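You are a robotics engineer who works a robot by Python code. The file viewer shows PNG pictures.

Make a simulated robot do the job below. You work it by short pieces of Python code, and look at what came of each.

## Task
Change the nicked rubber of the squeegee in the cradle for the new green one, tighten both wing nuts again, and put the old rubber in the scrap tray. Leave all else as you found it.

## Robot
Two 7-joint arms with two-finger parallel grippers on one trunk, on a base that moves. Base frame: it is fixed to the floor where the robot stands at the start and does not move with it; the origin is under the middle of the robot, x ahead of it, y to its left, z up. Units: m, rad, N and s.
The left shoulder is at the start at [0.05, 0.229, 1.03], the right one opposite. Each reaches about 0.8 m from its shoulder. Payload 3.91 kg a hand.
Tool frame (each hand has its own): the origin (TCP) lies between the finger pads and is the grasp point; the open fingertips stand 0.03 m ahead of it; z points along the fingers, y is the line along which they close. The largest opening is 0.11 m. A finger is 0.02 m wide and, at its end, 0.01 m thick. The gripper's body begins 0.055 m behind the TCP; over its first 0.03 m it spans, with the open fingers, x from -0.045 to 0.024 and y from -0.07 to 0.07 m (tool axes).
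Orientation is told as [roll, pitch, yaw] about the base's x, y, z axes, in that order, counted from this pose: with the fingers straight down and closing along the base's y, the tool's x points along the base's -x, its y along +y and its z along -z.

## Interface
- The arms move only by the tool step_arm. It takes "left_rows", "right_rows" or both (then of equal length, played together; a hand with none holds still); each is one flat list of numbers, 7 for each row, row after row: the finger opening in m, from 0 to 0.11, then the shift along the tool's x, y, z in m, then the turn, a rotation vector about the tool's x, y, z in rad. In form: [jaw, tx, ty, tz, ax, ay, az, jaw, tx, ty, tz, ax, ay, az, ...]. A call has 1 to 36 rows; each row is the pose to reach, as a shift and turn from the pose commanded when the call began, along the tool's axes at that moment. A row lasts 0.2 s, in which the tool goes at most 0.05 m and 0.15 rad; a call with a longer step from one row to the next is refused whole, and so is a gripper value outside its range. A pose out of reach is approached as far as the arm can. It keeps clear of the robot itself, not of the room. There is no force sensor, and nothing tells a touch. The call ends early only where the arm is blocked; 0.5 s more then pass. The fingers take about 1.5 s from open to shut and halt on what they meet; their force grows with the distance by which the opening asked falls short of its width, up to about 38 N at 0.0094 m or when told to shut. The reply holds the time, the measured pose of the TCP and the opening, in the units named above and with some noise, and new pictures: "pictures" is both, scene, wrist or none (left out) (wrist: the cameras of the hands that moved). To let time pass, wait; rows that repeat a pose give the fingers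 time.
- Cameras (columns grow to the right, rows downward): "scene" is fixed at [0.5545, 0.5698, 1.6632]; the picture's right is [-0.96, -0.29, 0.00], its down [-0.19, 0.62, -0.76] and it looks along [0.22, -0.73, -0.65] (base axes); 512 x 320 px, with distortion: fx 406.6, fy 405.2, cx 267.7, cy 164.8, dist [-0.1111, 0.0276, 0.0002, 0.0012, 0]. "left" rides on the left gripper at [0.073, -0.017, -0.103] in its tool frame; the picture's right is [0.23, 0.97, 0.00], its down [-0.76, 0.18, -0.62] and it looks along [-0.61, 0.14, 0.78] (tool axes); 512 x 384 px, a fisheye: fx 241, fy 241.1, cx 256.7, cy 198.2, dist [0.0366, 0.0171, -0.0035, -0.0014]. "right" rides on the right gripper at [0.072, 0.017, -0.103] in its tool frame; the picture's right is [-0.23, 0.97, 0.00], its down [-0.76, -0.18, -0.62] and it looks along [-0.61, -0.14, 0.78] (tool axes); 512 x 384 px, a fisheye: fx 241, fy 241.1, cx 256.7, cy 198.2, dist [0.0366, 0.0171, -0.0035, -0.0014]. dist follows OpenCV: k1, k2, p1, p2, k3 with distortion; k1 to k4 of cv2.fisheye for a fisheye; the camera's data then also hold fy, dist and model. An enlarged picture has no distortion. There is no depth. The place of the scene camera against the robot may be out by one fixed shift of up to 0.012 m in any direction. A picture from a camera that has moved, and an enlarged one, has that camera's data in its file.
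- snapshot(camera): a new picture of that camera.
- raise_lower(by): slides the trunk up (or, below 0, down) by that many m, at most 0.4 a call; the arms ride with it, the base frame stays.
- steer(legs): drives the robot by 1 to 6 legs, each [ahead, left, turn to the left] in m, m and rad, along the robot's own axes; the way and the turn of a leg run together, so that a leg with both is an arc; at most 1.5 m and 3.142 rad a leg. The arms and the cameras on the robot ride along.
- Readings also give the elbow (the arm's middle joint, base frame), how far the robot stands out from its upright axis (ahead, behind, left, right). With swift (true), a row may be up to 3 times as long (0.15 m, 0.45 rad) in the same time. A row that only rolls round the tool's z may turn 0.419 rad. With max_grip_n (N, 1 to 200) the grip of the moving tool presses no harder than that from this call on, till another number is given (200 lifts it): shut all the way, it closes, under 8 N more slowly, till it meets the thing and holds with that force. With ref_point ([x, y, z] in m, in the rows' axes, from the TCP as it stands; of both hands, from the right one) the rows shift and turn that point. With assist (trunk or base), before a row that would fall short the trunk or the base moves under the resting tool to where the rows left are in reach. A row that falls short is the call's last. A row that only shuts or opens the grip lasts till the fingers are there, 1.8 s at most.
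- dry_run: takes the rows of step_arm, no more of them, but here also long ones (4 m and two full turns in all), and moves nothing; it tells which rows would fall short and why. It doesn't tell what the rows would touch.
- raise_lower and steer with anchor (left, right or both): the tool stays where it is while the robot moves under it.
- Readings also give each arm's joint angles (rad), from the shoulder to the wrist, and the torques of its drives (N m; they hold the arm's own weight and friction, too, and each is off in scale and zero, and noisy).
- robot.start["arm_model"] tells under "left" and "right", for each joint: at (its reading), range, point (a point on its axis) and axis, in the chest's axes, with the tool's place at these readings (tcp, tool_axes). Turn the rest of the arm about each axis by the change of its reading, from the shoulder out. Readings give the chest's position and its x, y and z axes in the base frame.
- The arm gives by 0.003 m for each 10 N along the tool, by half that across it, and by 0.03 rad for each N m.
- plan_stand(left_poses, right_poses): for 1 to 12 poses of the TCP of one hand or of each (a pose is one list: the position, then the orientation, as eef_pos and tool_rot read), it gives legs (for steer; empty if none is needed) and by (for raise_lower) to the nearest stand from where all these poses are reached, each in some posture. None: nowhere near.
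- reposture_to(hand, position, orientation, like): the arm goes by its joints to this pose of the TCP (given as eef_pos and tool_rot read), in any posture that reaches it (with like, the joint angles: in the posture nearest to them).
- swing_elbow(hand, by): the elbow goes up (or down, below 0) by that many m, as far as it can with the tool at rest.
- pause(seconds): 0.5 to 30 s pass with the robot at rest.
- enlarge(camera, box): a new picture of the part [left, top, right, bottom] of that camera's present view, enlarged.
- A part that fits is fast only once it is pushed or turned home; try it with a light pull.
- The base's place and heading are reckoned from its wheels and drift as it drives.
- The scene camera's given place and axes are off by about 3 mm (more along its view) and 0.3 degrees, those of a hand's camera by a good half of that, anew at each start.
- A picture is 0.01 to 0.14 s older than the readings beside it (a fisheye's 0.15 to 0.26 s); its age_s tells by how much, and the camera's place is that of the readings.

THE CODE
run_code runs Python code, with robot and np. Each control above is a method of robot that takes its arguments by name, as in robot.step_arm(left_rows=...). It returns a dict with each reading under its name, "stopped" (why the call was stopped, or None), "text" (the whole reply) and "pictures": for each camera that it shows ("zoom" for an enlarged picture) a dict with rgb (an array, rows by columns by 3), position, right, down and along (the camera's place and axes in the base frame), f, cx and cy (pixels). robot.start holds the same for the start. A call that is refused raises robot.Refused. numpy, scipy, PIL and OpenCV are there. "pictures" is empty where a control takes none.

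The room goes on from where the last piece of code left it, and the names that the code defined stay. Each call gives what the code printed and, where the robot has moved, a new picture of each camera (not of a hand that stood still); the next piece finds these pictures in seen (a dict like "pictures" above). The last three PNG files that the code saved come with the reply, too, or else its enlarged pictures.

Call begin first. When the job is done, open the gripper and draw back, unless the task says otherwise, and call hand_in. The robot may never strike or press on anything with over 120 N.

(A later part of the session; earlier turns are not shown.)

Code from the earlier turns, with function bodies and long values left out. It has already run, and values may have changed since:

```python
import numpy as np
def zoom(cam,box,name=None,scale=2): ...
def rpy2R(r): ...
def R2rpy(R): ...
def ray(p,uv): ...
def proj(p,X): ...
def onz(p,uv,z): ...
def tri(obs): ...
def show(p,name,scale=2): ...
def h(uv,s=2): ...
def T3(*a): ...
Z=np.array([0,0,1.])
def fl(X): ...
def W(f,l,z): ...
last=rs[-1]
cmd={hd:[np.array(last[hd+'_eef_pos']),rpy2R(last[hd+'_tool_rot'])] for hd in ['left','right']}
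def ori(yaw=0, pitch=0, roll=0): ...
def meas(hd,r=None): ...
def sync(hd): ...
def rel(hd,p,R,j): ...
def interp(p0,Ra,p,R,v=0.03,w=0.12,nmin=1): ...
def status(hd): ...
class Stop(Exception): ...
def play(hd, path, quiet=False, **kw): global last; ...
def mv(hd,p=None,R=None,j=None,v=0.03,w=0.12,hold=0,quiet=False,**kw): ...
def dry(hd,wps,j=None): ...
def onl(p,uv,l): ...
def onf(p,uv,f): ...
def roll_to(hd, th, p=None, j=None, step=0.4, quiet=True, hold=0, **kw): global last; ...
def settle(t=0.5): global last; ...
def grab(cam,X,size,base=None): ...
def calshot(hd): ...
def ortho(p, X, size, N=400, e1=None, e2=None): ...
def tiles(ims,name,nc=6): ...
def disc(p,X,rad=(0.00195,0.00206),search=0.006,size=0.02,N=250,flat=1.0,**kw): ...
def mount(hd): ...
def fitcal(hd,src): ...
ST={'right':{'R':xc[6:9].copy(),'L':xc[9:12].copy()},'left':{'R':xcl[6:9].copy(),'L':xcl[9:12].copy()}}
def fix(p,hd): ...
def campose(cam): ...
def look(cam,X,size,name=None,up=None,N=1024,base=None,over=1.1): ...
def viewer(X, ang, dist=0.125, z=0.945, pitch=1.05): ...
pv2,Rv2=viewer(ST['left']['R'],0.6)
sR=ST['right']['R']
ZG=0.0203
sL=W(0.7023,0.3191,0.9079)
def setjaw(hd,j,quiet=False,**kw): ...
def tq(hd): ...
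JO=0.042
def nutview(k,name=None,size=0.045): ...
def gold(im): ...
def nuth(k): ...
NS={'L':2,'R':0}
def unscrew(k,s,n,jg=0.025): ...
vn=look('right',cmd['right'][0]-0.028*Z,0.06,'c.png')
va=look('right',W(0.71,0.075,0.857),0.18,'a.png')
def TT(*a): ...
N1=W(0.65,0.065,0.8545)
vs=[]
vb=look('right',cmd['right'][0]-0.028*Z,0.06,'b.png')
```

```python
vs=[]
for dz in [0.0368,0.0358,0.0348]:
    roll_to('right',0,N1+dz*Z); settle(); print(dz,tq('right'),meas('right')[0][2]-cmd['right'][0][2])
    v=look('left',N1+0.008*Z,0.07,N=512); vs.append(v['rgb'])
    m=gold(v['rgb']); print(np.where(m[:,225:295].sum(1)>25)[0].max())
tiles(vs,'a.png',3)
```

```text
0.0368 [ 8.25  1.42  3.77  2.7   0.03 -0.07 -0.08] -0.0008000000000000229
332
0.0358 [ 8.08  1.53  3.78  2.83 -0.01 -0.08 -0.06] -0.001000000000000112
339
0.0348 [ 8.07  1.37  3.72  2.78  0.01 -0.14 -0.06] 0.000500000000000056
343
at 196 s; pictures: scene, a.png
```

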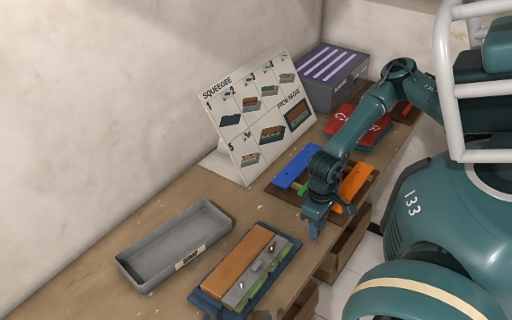

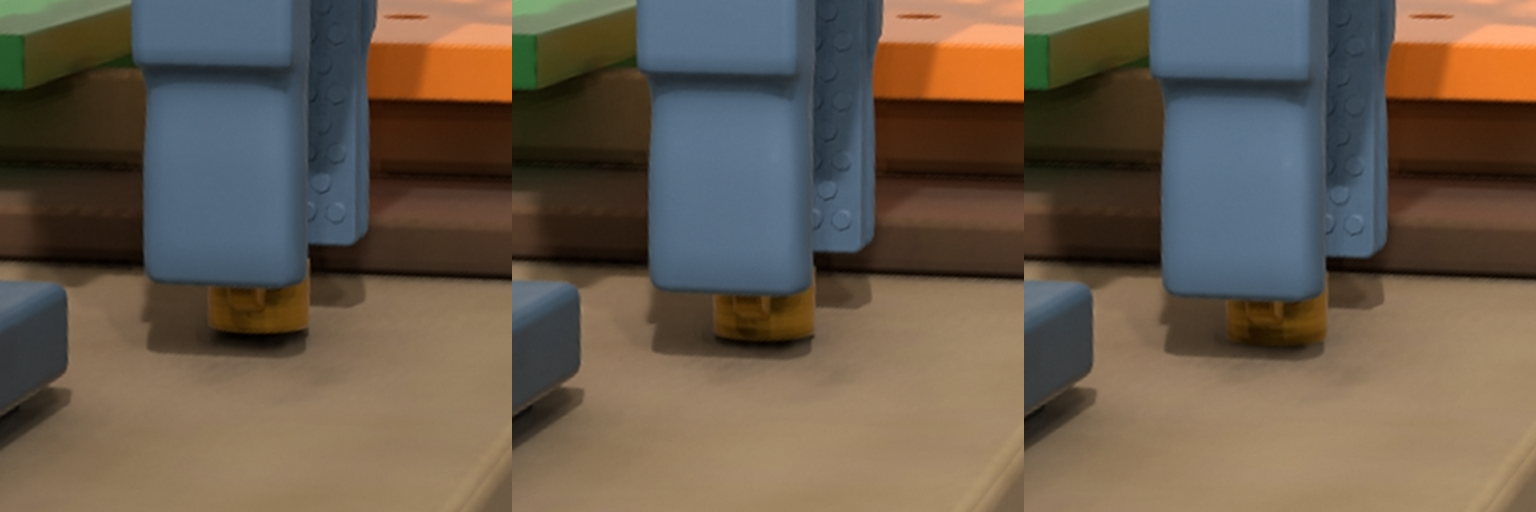

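```python
N1tcp=cmd['right'][0].copy()
setjaw('right',0.044); roll_to('right',0,N1+0.06*Z); roll_to('right',0,N1+0.12*Z); settle()
vc=look('right',N1+0.01*Z,0.07,'c.png',N=600)
mv('left',pv2+0.005*Z,Rv2)
roll_to('right',0,sR+0.07*Z); roll_to('right',0,sR+0.04*Z); settle(); status('right')
vb=look('right',sR,0.08,'b.png')
Xw,uv,sc,im=disc(vb['src'],sR); print('stud',fl(Xw),sc)
va=look('left',ST['left']['R'],0.09,'a.png')
```

```text
right t 196.7 cmd [0.65   0.065  0.8893] err mm [ 1.1  0.1 -2.3] rot err [0.    0.    0.001] w 0.044 q [1.457, 0.757, -1.984, 2.086, -1.902, 1.194, -1.721] stop None
left t 201.7 cmd [0.6316 0.3044 0.95  ] err mm [ 1.  -1.2 -3.2] rot err [ 0.002  0.003 -0.001] w 0.1101 q [-0.113, 0.777, -0.543, 2.358, 0.721, -0.71, -0.159] stop None
right t 204.2 cmd [0.7015 0.1993 0.9477] err mm [ 0.6 -0.3 -0.3] rot err [-0.    -0.001  0.   ] w 0.044 q [1.515, 0.337, -1.81, 1.775, -1.677, 1.33, -1.674] stop None
stud [0.701  0.2    0.9077] 0.3016119
at 204 s; pictures: scene, right, left, c.png, b.png, a.png
```

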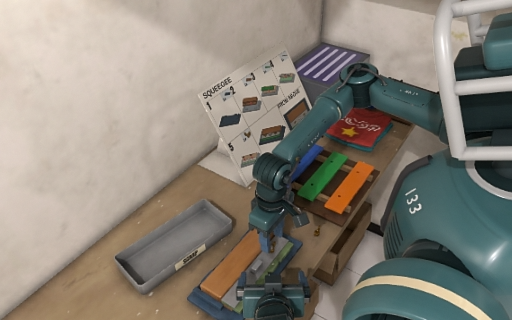

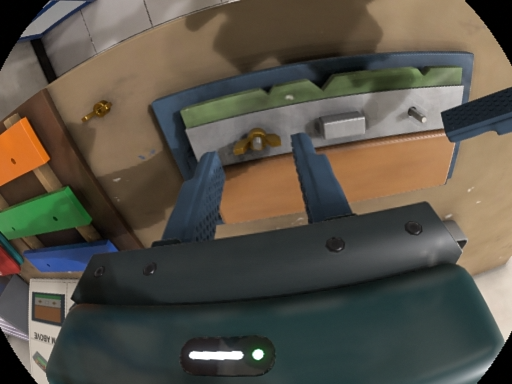

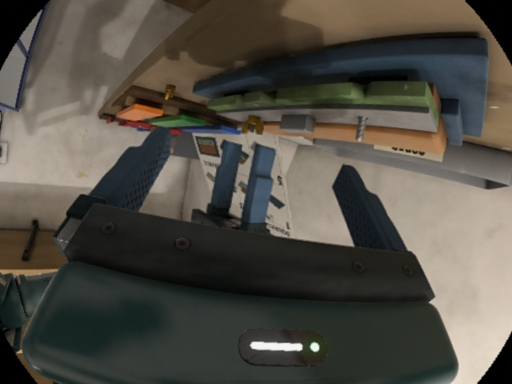

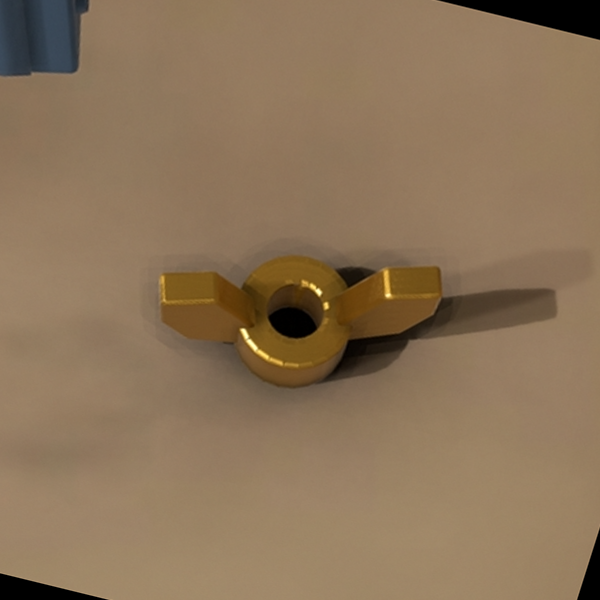

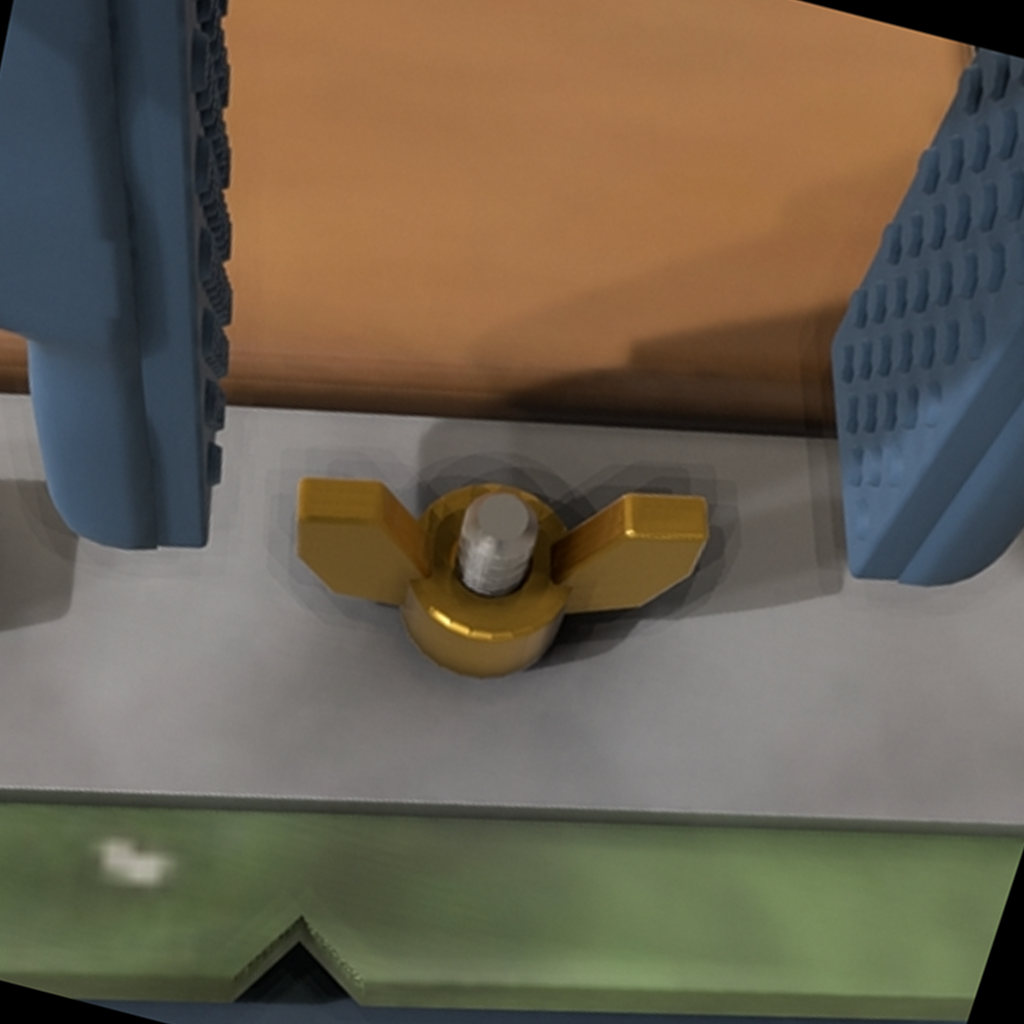

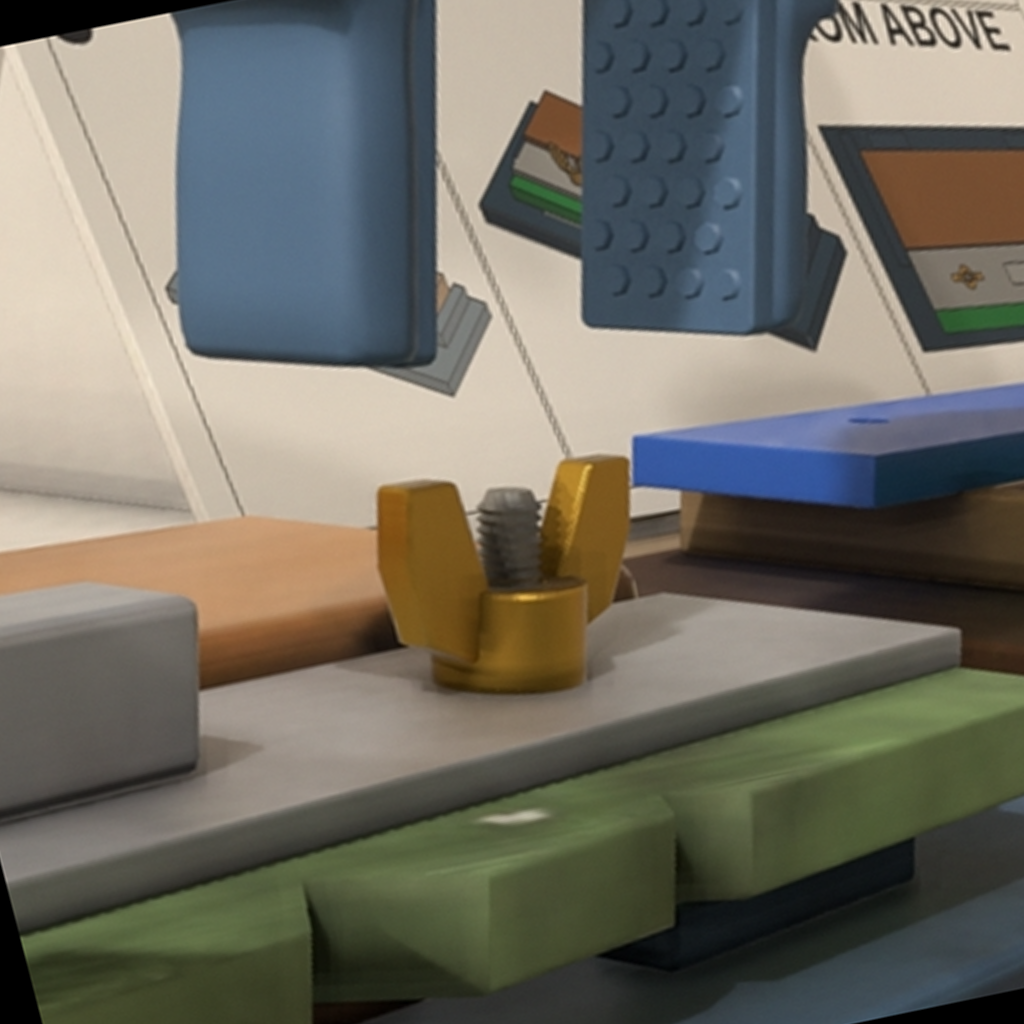

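```python
print('elbows',fl(np.array(last['left_elbow'])),fl(np.array(last['right_elbow'])))
def locate(s,ths=(0,np.pi),hd='right',name=None):
    obs=[];ims=[]
    for th in ths:
        roll_to(hd,th); settle()
        z=look(hd,s,0.05,N=128)['src']; Xw,uv,sc,im=disc(z,s,search=0.004); obs.append((z,uv)); ims.append(im); print(round(th,2),fl(Xw),round(float(sc),2))
    X,e=tri(obs); print('stud',fl(X),e)
    if name: tiles(ims,name,len(ims))
    return X
sR=locate(sR,(0,np.pi/2,np.pi),name='c.png')
assert np.linalg.norm(sR-ST['right']['R'])<0.004
roll_to('right',np.pi,sR+0.03*Z); roll_to('right',np.pi,sR+ZG*Z); settle()
va=look('left',ST['left']['R'],0.09,'a.png')
```

```text
elbows [0.3365 0.6593 1.0048] [ 0.656  -0.0914  1.2105]
0 [0.7009 0.2001 0.9077] 0.32
1.57 [0.7021 0.1995 0.9077] 0.28
3.14 [0.7022 0.1996 0.9077] 0.23
stud [0.7018 0.1996 0.9068] [0.0005, 0.0006, 0.0001]
at 210 s; pictures: scene, right, c.png, a.png
```

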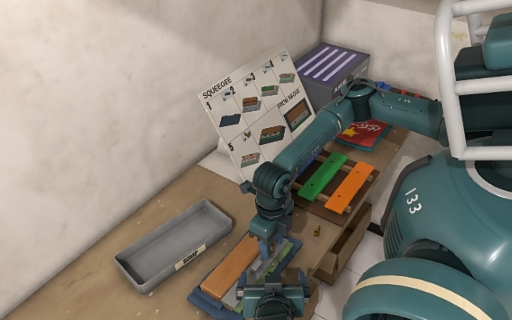

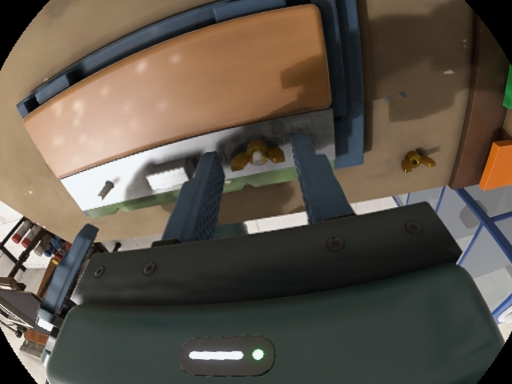

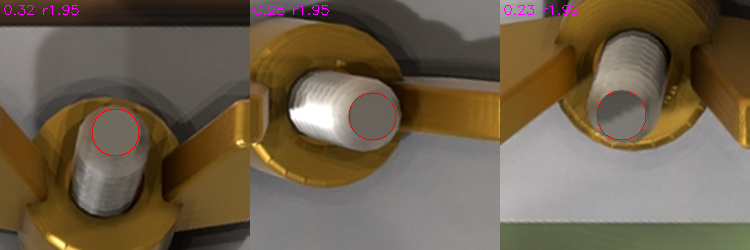

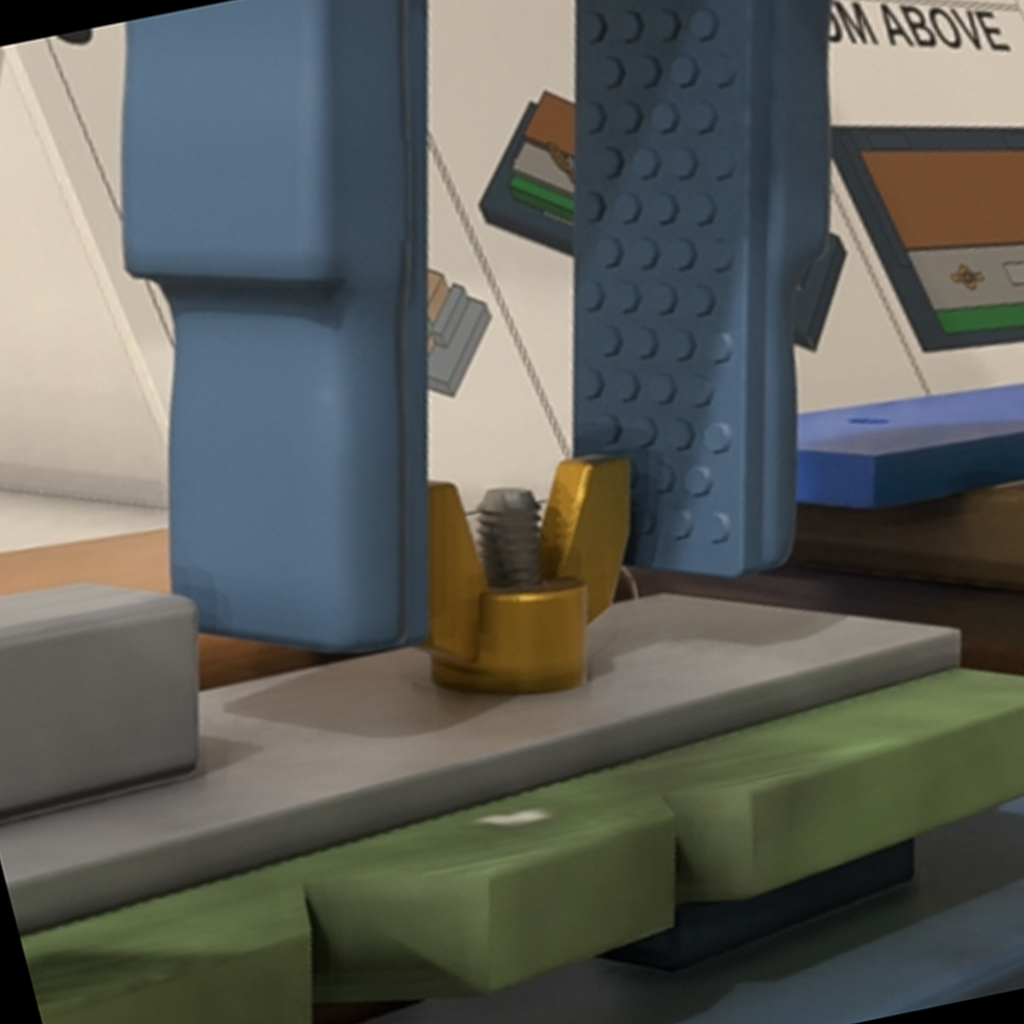

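```python
sR=sR+0.0012*Z
roll_to('right',np.pi,sR+ZG*Z); setjaw('right',0.020); settle(); print(tq('right'))
for d in [0.02,0.04,0.07,0.1,0.15,0.22,0.3,0.45,0.7]:
    roll_to('right',np.pi-d,step=0.1); print(d,tq('right')[-1],last['right_joint angles'][-1])
roll_to('right',0); NS['R']=1; setjaw('right',JO,quiet=True); roll_to('right',np.pi)
vs=unscrew('R',sR,8)
settle(); vs.append(nuth('R')[1]['rgb'])
tiles(vs[::2]+[vs[-1]],'a.png',3)
```

```text
right t 211.3 cmd [0.7018 0.1996 0.9283] err mm [-0.6 -0.3 -1.7] rot err [ 0.003 -0.002  0.001] w 0.0309 q [1.382, 0.344, -1.724, 1.751, -1.787, 1.391, 1.449] stop None
[ 9.96 -0.15  4.87  2.2  -0.01 -0.7  -0.05]
0.02 -0.25 1.435
0.04 -0.21 1.421
0.07 -0.26 1.389
0.1 -0.22 1.358
0.15 -0.25 1.307
0.22 -0.04 1.237
0.3 -0.18 1.161
0.45 -0.21 1.007
0.7 -0.19 0.759
2 w 0.0309 0.0309 tq [ 9.04  0.84  3.52  2.91  0.3  -0.16 -0.13] h -15.94 t 228.6
3 w 0.0312 0.0312 tq [ 9.99  0.79  3.77  2.55  0.18  0.35 -0.12] h -14.88 t 234.4
4 w 0.0315 0.0315 tq [ 9.73  0.77  3.96  2.36  0.34  0.27 -0.14] h -14.65 t 240.1
5 w 0.0311 0.0311 tq [ 9.84 -0.09  4.37  2.06  0.25 -0.48 -0.14] h -13.95 t 246.1
6 w 0.031 0.031 tq [10.    0.82  4.25  0.96  0.07  0.06 -0.12] h -13.59 t 251.7
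7 w 0.0312 0.0312 tq [ 9.83  0.62  4.01  0.16 -0.21 -0.51 -0.15] h -12.54 t 257.2
8 w 0.0308 0.0308 tq [ 9.34  0.53  4.17  1.21  0.1  -0.24 -0.13] h -12.3 t 262.7
9 w 0.0309 0.0309 tq [ 9.73  1.25  3.86  0.7  -0.03 -0.09 -0.1 ] h -12.66 t 268.4
at 269 s; pictures: scene, right, a.png
```

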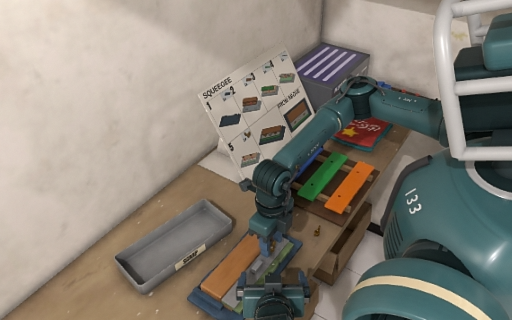

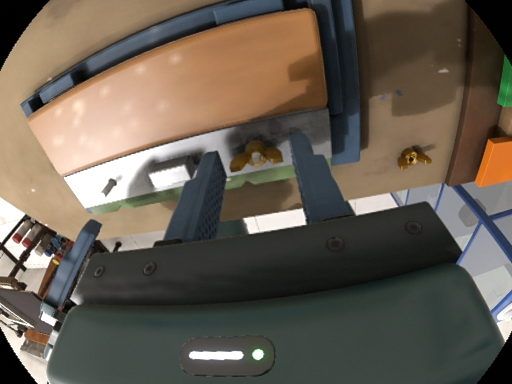

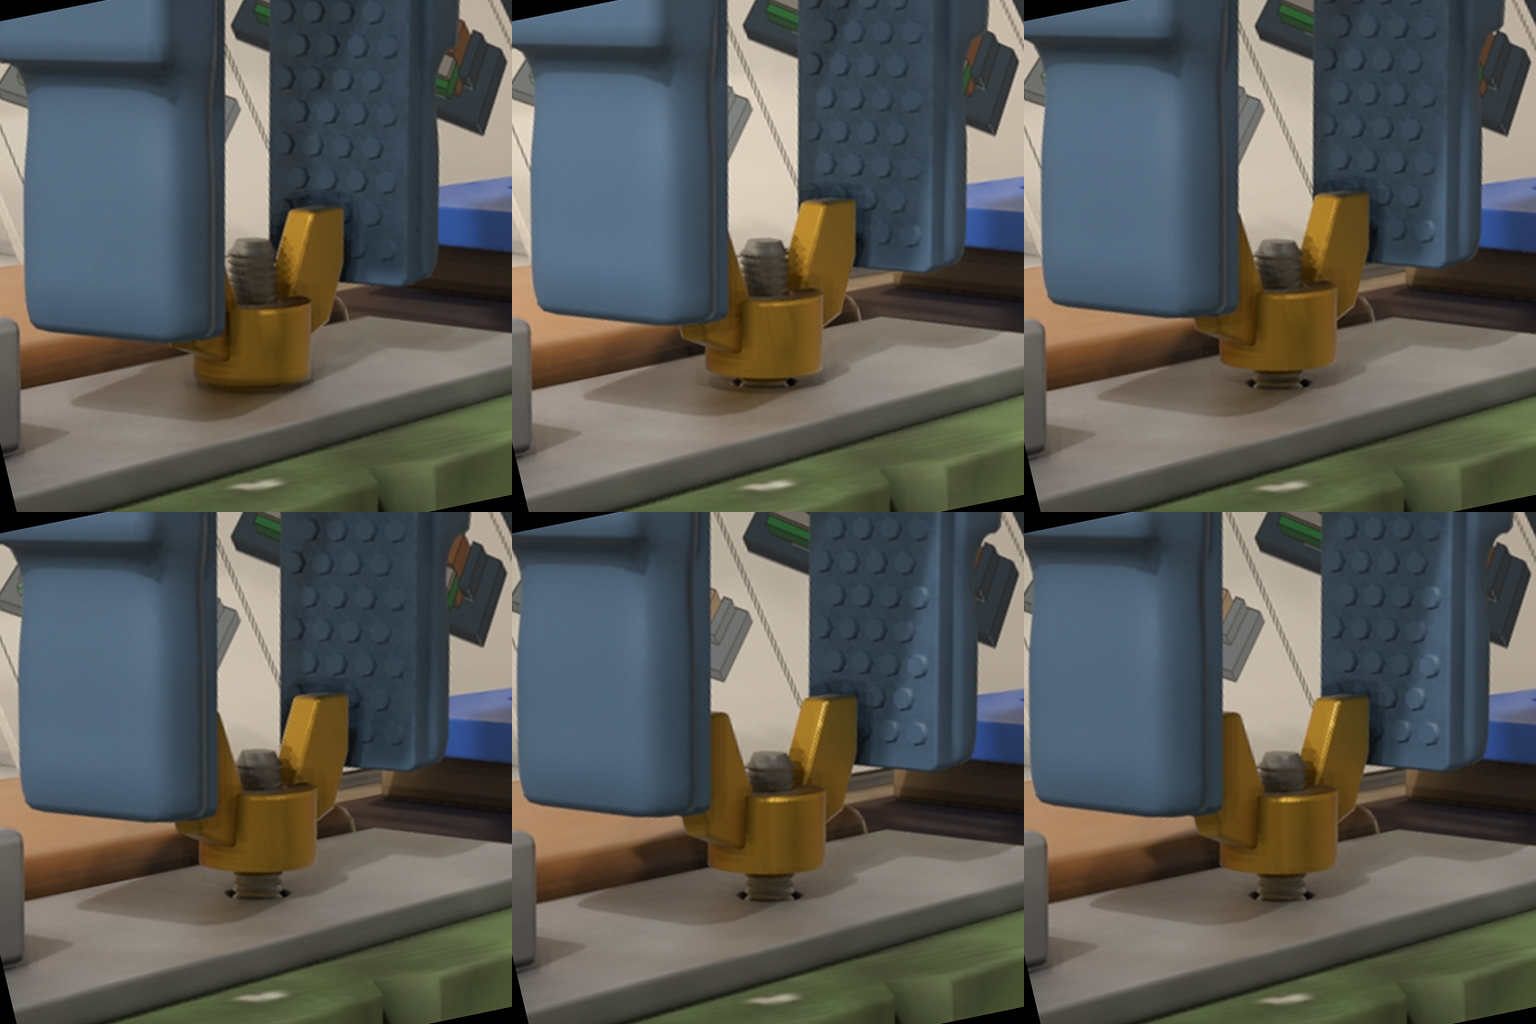

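```python
roll_to('right',np.pi,sR+(ZG+0.004)*Z); setjaw('right',0.025); roll_to('right',0); settle(); print(tq('right'))
v1=look('left',ST['left']['R'],0.07,N=700)
roll_to('right',0,sR+(ZG+0.007)*Z); settle(); print(tq('right'))
v2=look('left',ST['left']['R'],0.07,N=700)
tiles([v1['rgb'],v2['rgb']],'a.png',2)
```

```text
right t 270.0 cmd [0.7018 0.1996 0.9323] err mm [ 0.1 -0.8 -0.6] rot err [ 0.002  0.001 -0.007] w 0.0311 q [1.4, 0.344, -1.728, 1.754, -1.77, 1.389, 1.457] stop None
[10.07  1.69  4.04 -1.09 -0.36  0.13 -0.11]
[10.77  1.29  4.86 -0.21 -0.32 -0.31 -0.03]
at 274 s; pictures: scene, right, a.png
```

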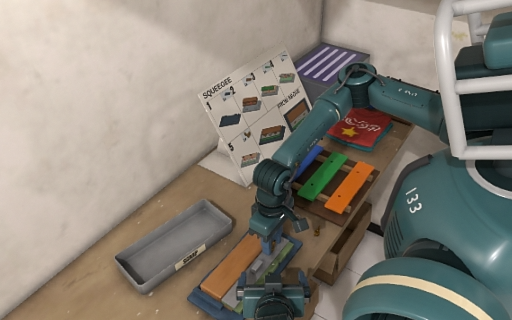

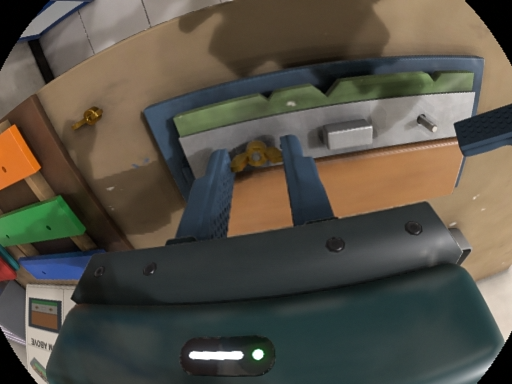

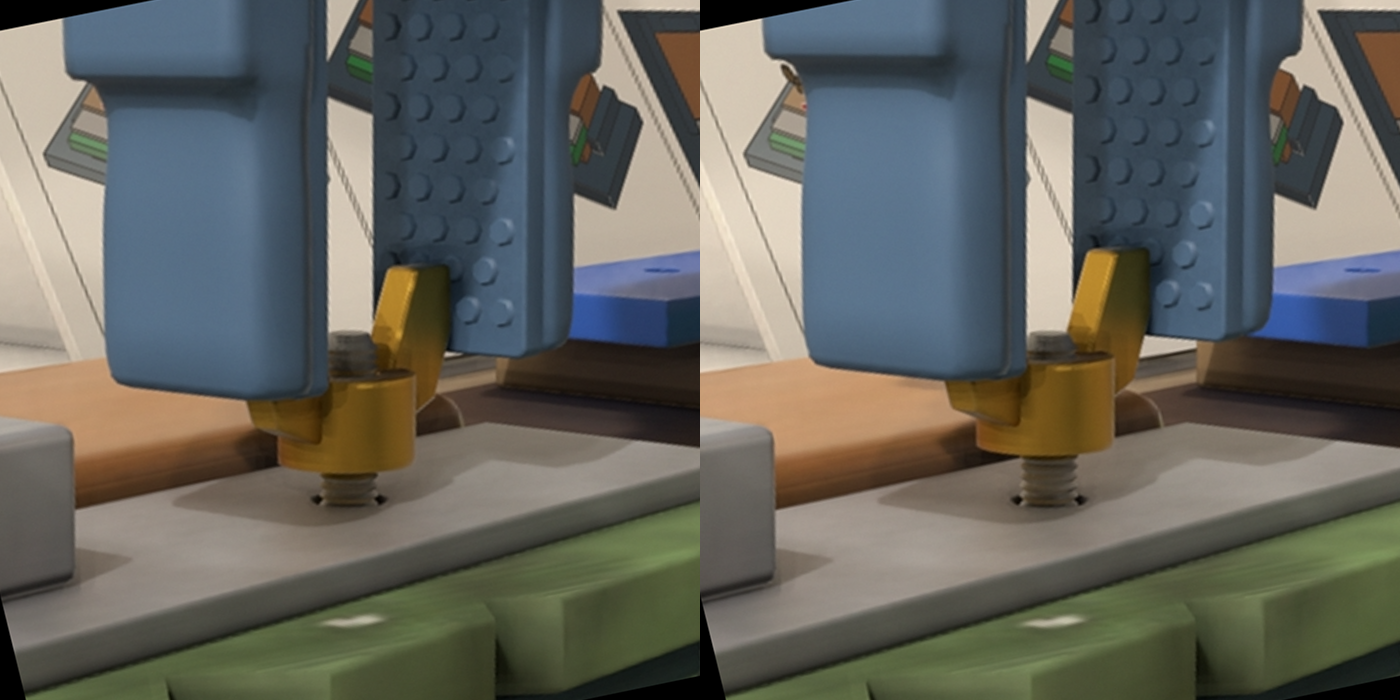

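```python
for dz in [0.011,0.016,0.022,0.06]: roll_to('right',0,sR+(ZG+dz)*Z)
settle(); vn=look('right',cmd['right'][0]-0.028*Z,0.06,'c.png')
N2=W(0.705,0.065,0.8545)
roll_to('right',0,N2+0.12*Z); roll_to('right',0,N2+0.06*Z); roll_to('right',0,N2+0.043*Z)
vs=[]
for dz in [0.038,0.0365,0.0352]:
    roll_to('right',0,N2+dz*Z); settle(); print(dz,tq('right'),meas('right')[0][2]-cmd['right'][0][2])
    vs.append(look('scene',N2+0.008*Z,0.12,N=512)['rgb'])
tiles(vs,'a.png',3)
vb=look('right',cmd['right'][0]-0.028*Z,0.06,'b.png')
```

```text
0.038 [ 9.17  1.57  4.11  1.82  0.01 -0.01 -0.06] -0.000500000000000056
0.0365 [ 9.34  1.17  4.2   1.93  0.   -0.06 -0.05] -0.00029999999999996696
0.0352 [ 8.68  1.7   3.59  1.54 -0.03 -0.12 -0.07] -0.0013000000000000789
at 283 s; pictures: scene, right, c.png, a.png, b.png
```

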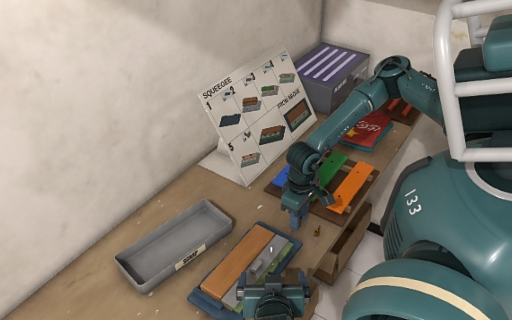

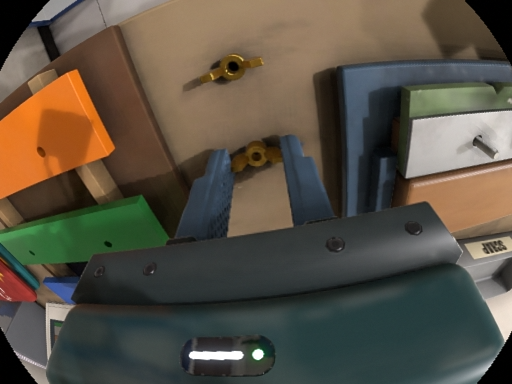

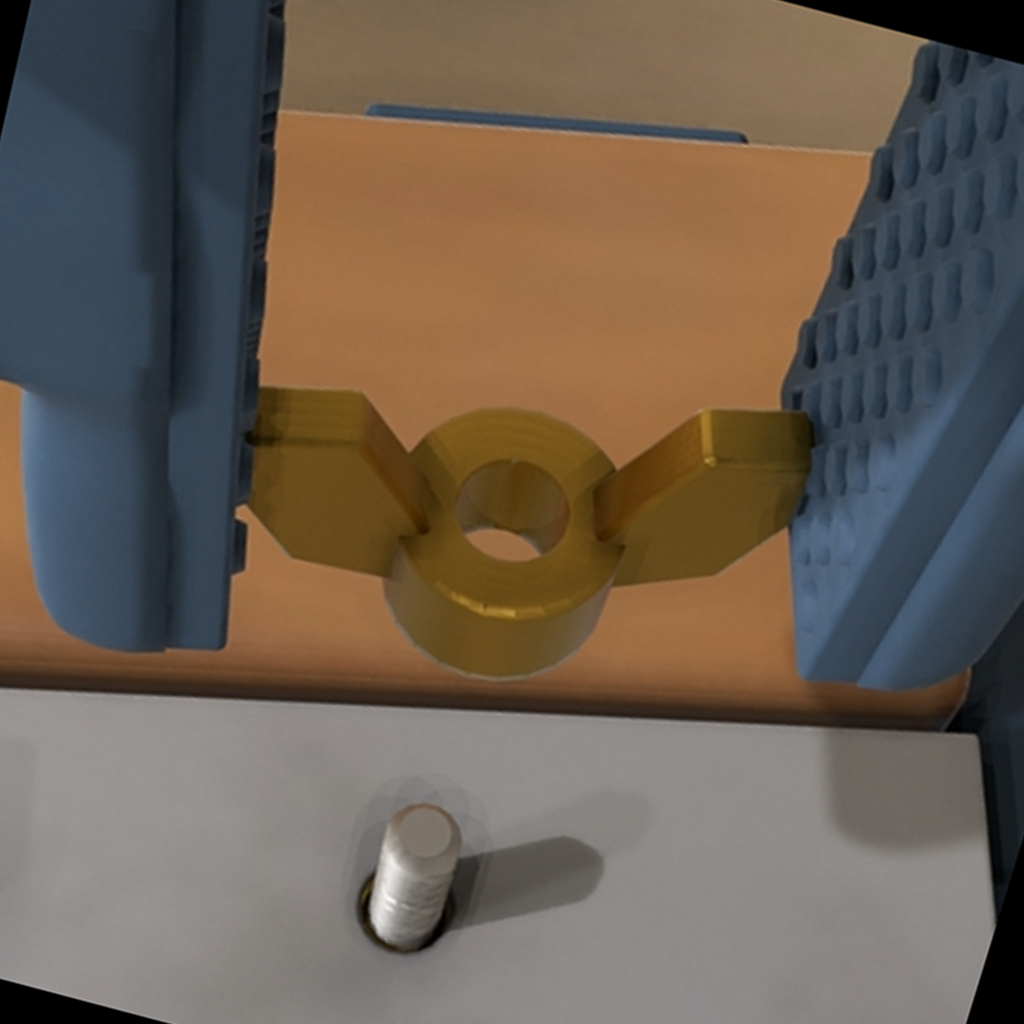

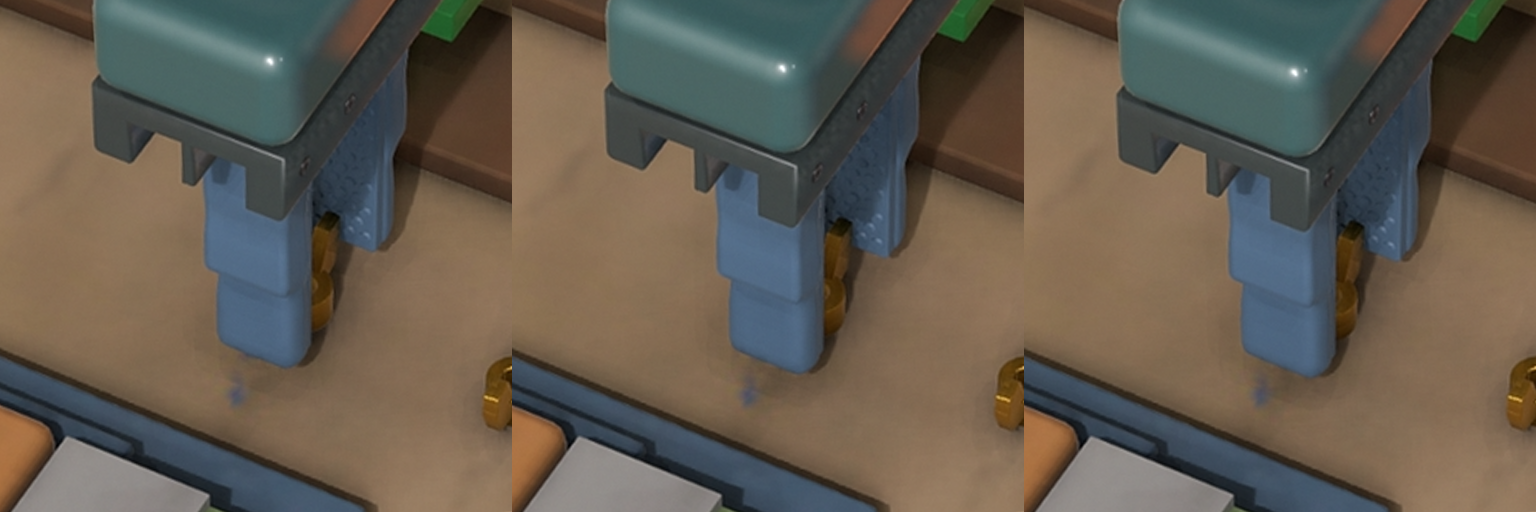

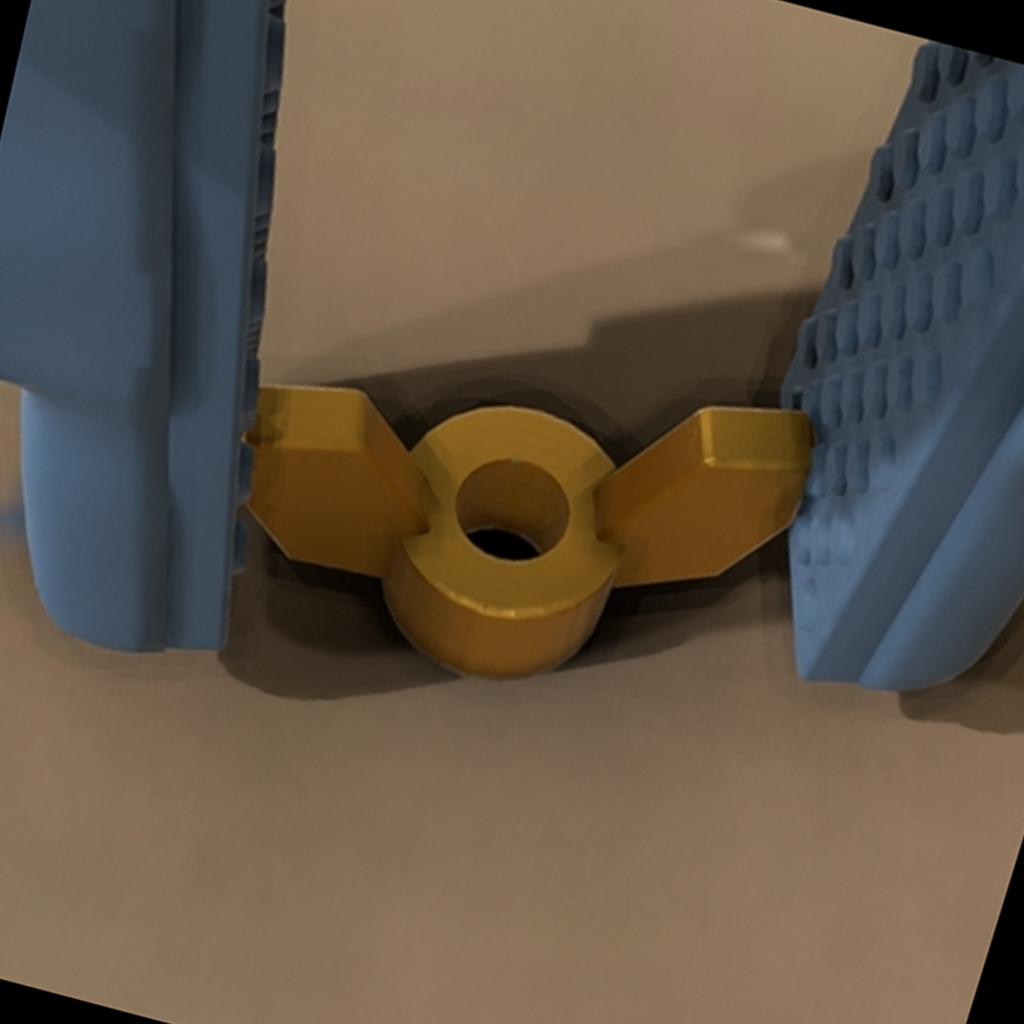

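```python
roll_to('right',0,N2+0.0347*Z); N2tcp=cmd['right'][0].copy()
setjaw('right',0.044); roll_to('right',0,N2+0.06*Z); roll_to('right',0,N2+0.12*Z)
pv3,Rv3=viewer(W(0.70,0.37,0.9),0.45,dist=0.11,z=0.955)
mv('left',pv3,Rv3)
KN=(sL+sR)/2
roll_to('right',0,KN+0.07*Z); roll_to('right',0,KN+0.04*Z); settle(); status('right')
vb=look('right',KN,0.16,'b.png')
for s in (sR,sL):
    Xw,uv,sc,im=disc(look('right',s,0.05,N=128)['src'],s); print('stud',fl(Xw),sc)
va=look('left',KN,0.18,'a.png')
```

```text
right t 283.7 cmd [0.705  0.065  0.8892] err mm [-0.4  0.8 -0.7] rot err [ 0.002 -0.001 -0.   ] w 0.0443 q [1.482, 0.696, -1.972, 1.89, -1.792, 1.161, -1.876] stop None
left t 287.0 cmd [0.6522 0.469  0.955 ] err mm [-0.6  1.4 -0.6] rot err [-0.     0.001 -0.003] w 0.1101 q [-0.414, 1.347, -0.126, 2.087, 2.236, -0.539, -1.382] stop None
right t 290.0 cmd [0.702  0.2593 0.9479] err mm [-0.9  0.3 -2. ] rot err [0.    0.001 0.002] w 0.0443 q [1.51, 0.14, -1.824, 1.618, -1.644, 1.314, -1.637] stop None
stud [0.7032 0.1991 0.908 ] 0.30540195
stud [0.7031 0.3202 0.9079] 0.56811666
at 290 s; pictures: scene, right, left, b.png, a.png
```

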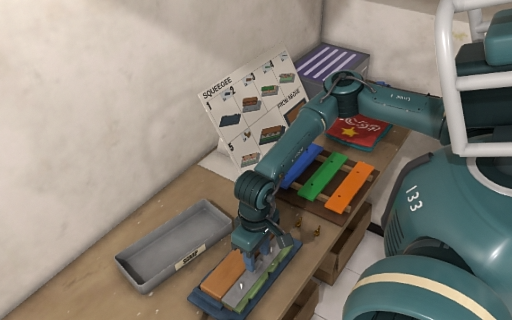

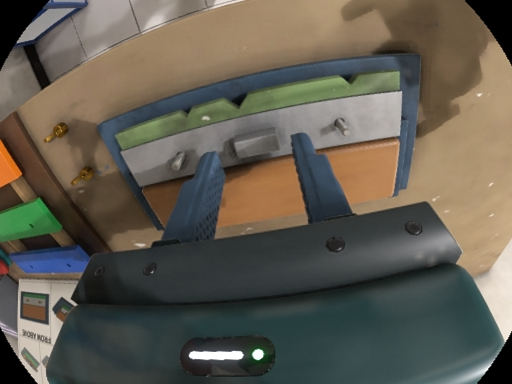

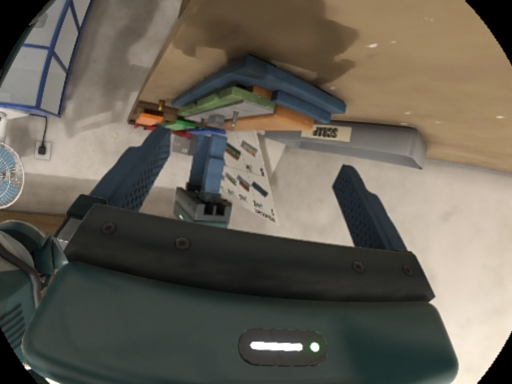

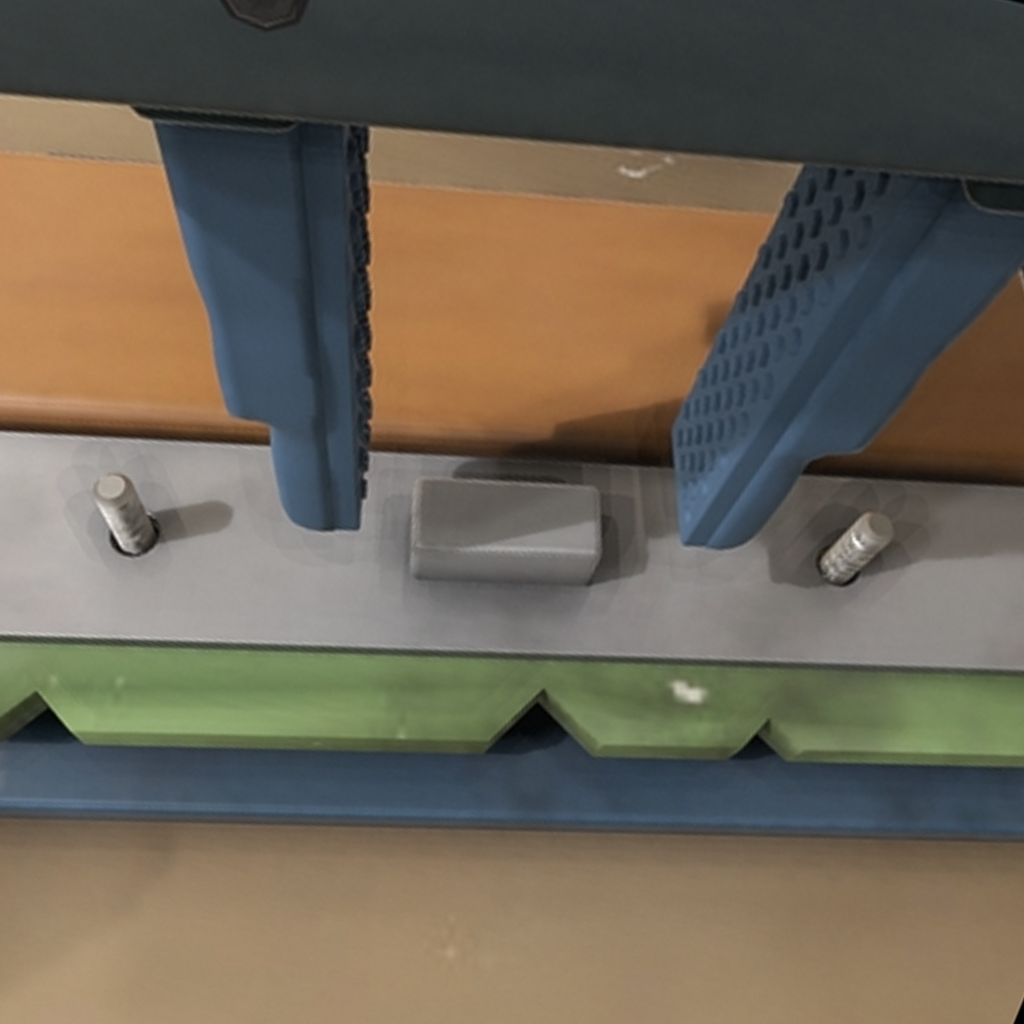

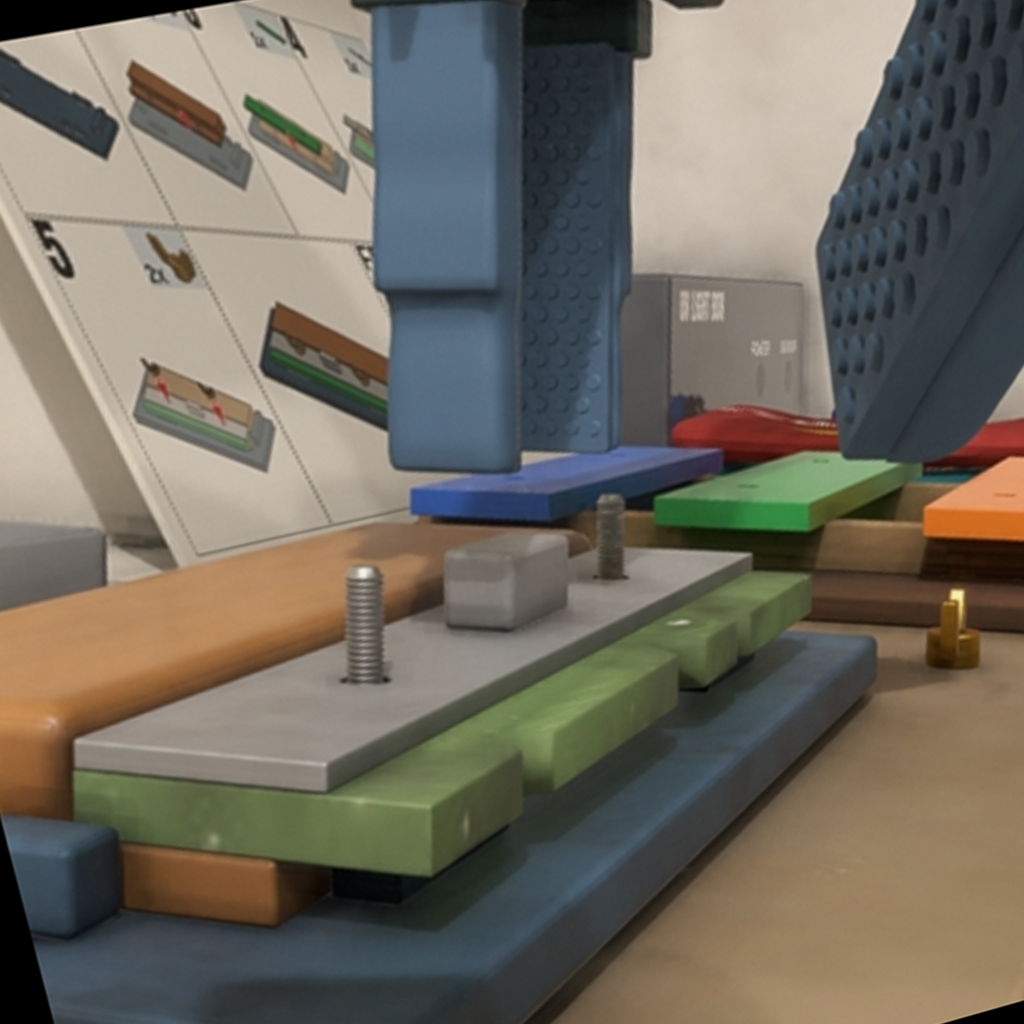

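```python
c=np.mean([onz(vb,uv,0.9035) for uv in [(415,478),(600,487),(600,556),(413,547)]],0); print(fl(c))
KG=W(0.7027,0.2598,0.9245)
roll_to('right',0,KG+0.01*Z); roll_to('right',0,KG); settle()
setjaw('right',0.021); settle(); print(tq('right'))
vs=[look('left',KN,0.18,N=700)['rgb']]
BAR0=look('right',KN-0.01*Z,0.16)
for dz in [0.003,0.008]:
    roll_to('right',0,KG+dz*Z); print(tq('right'))
settle(); vs.append(look('left',KN,0.18,N=700)['rgb'])
tiles(vs,'a.png',2)
vb=look('right',KN,0.16,'b.png')
```

```text
[0.7033 0.2594 0.9035]
right t 292.5 cmd [0.7027 0.2598 0.9245] err mm [-1.1 -1.3 -1.7] rot err [0.001 0.001 0.001] w 0.0292 q [1.468, 0.129, -1.852, 1.588, -1.681, 1.279, -1.644] stop None
[10.17  1.24  4.18  0.97  0.02  0.11 -0.07]
[10.78  1.19  4.72  1.53  0.04 -0.04 -0.09]
[10.67  1.21  4.47  1.13 -0.02  0.   -0.09]
at 295 s; pictures: scene, right, a.png, b.png
```

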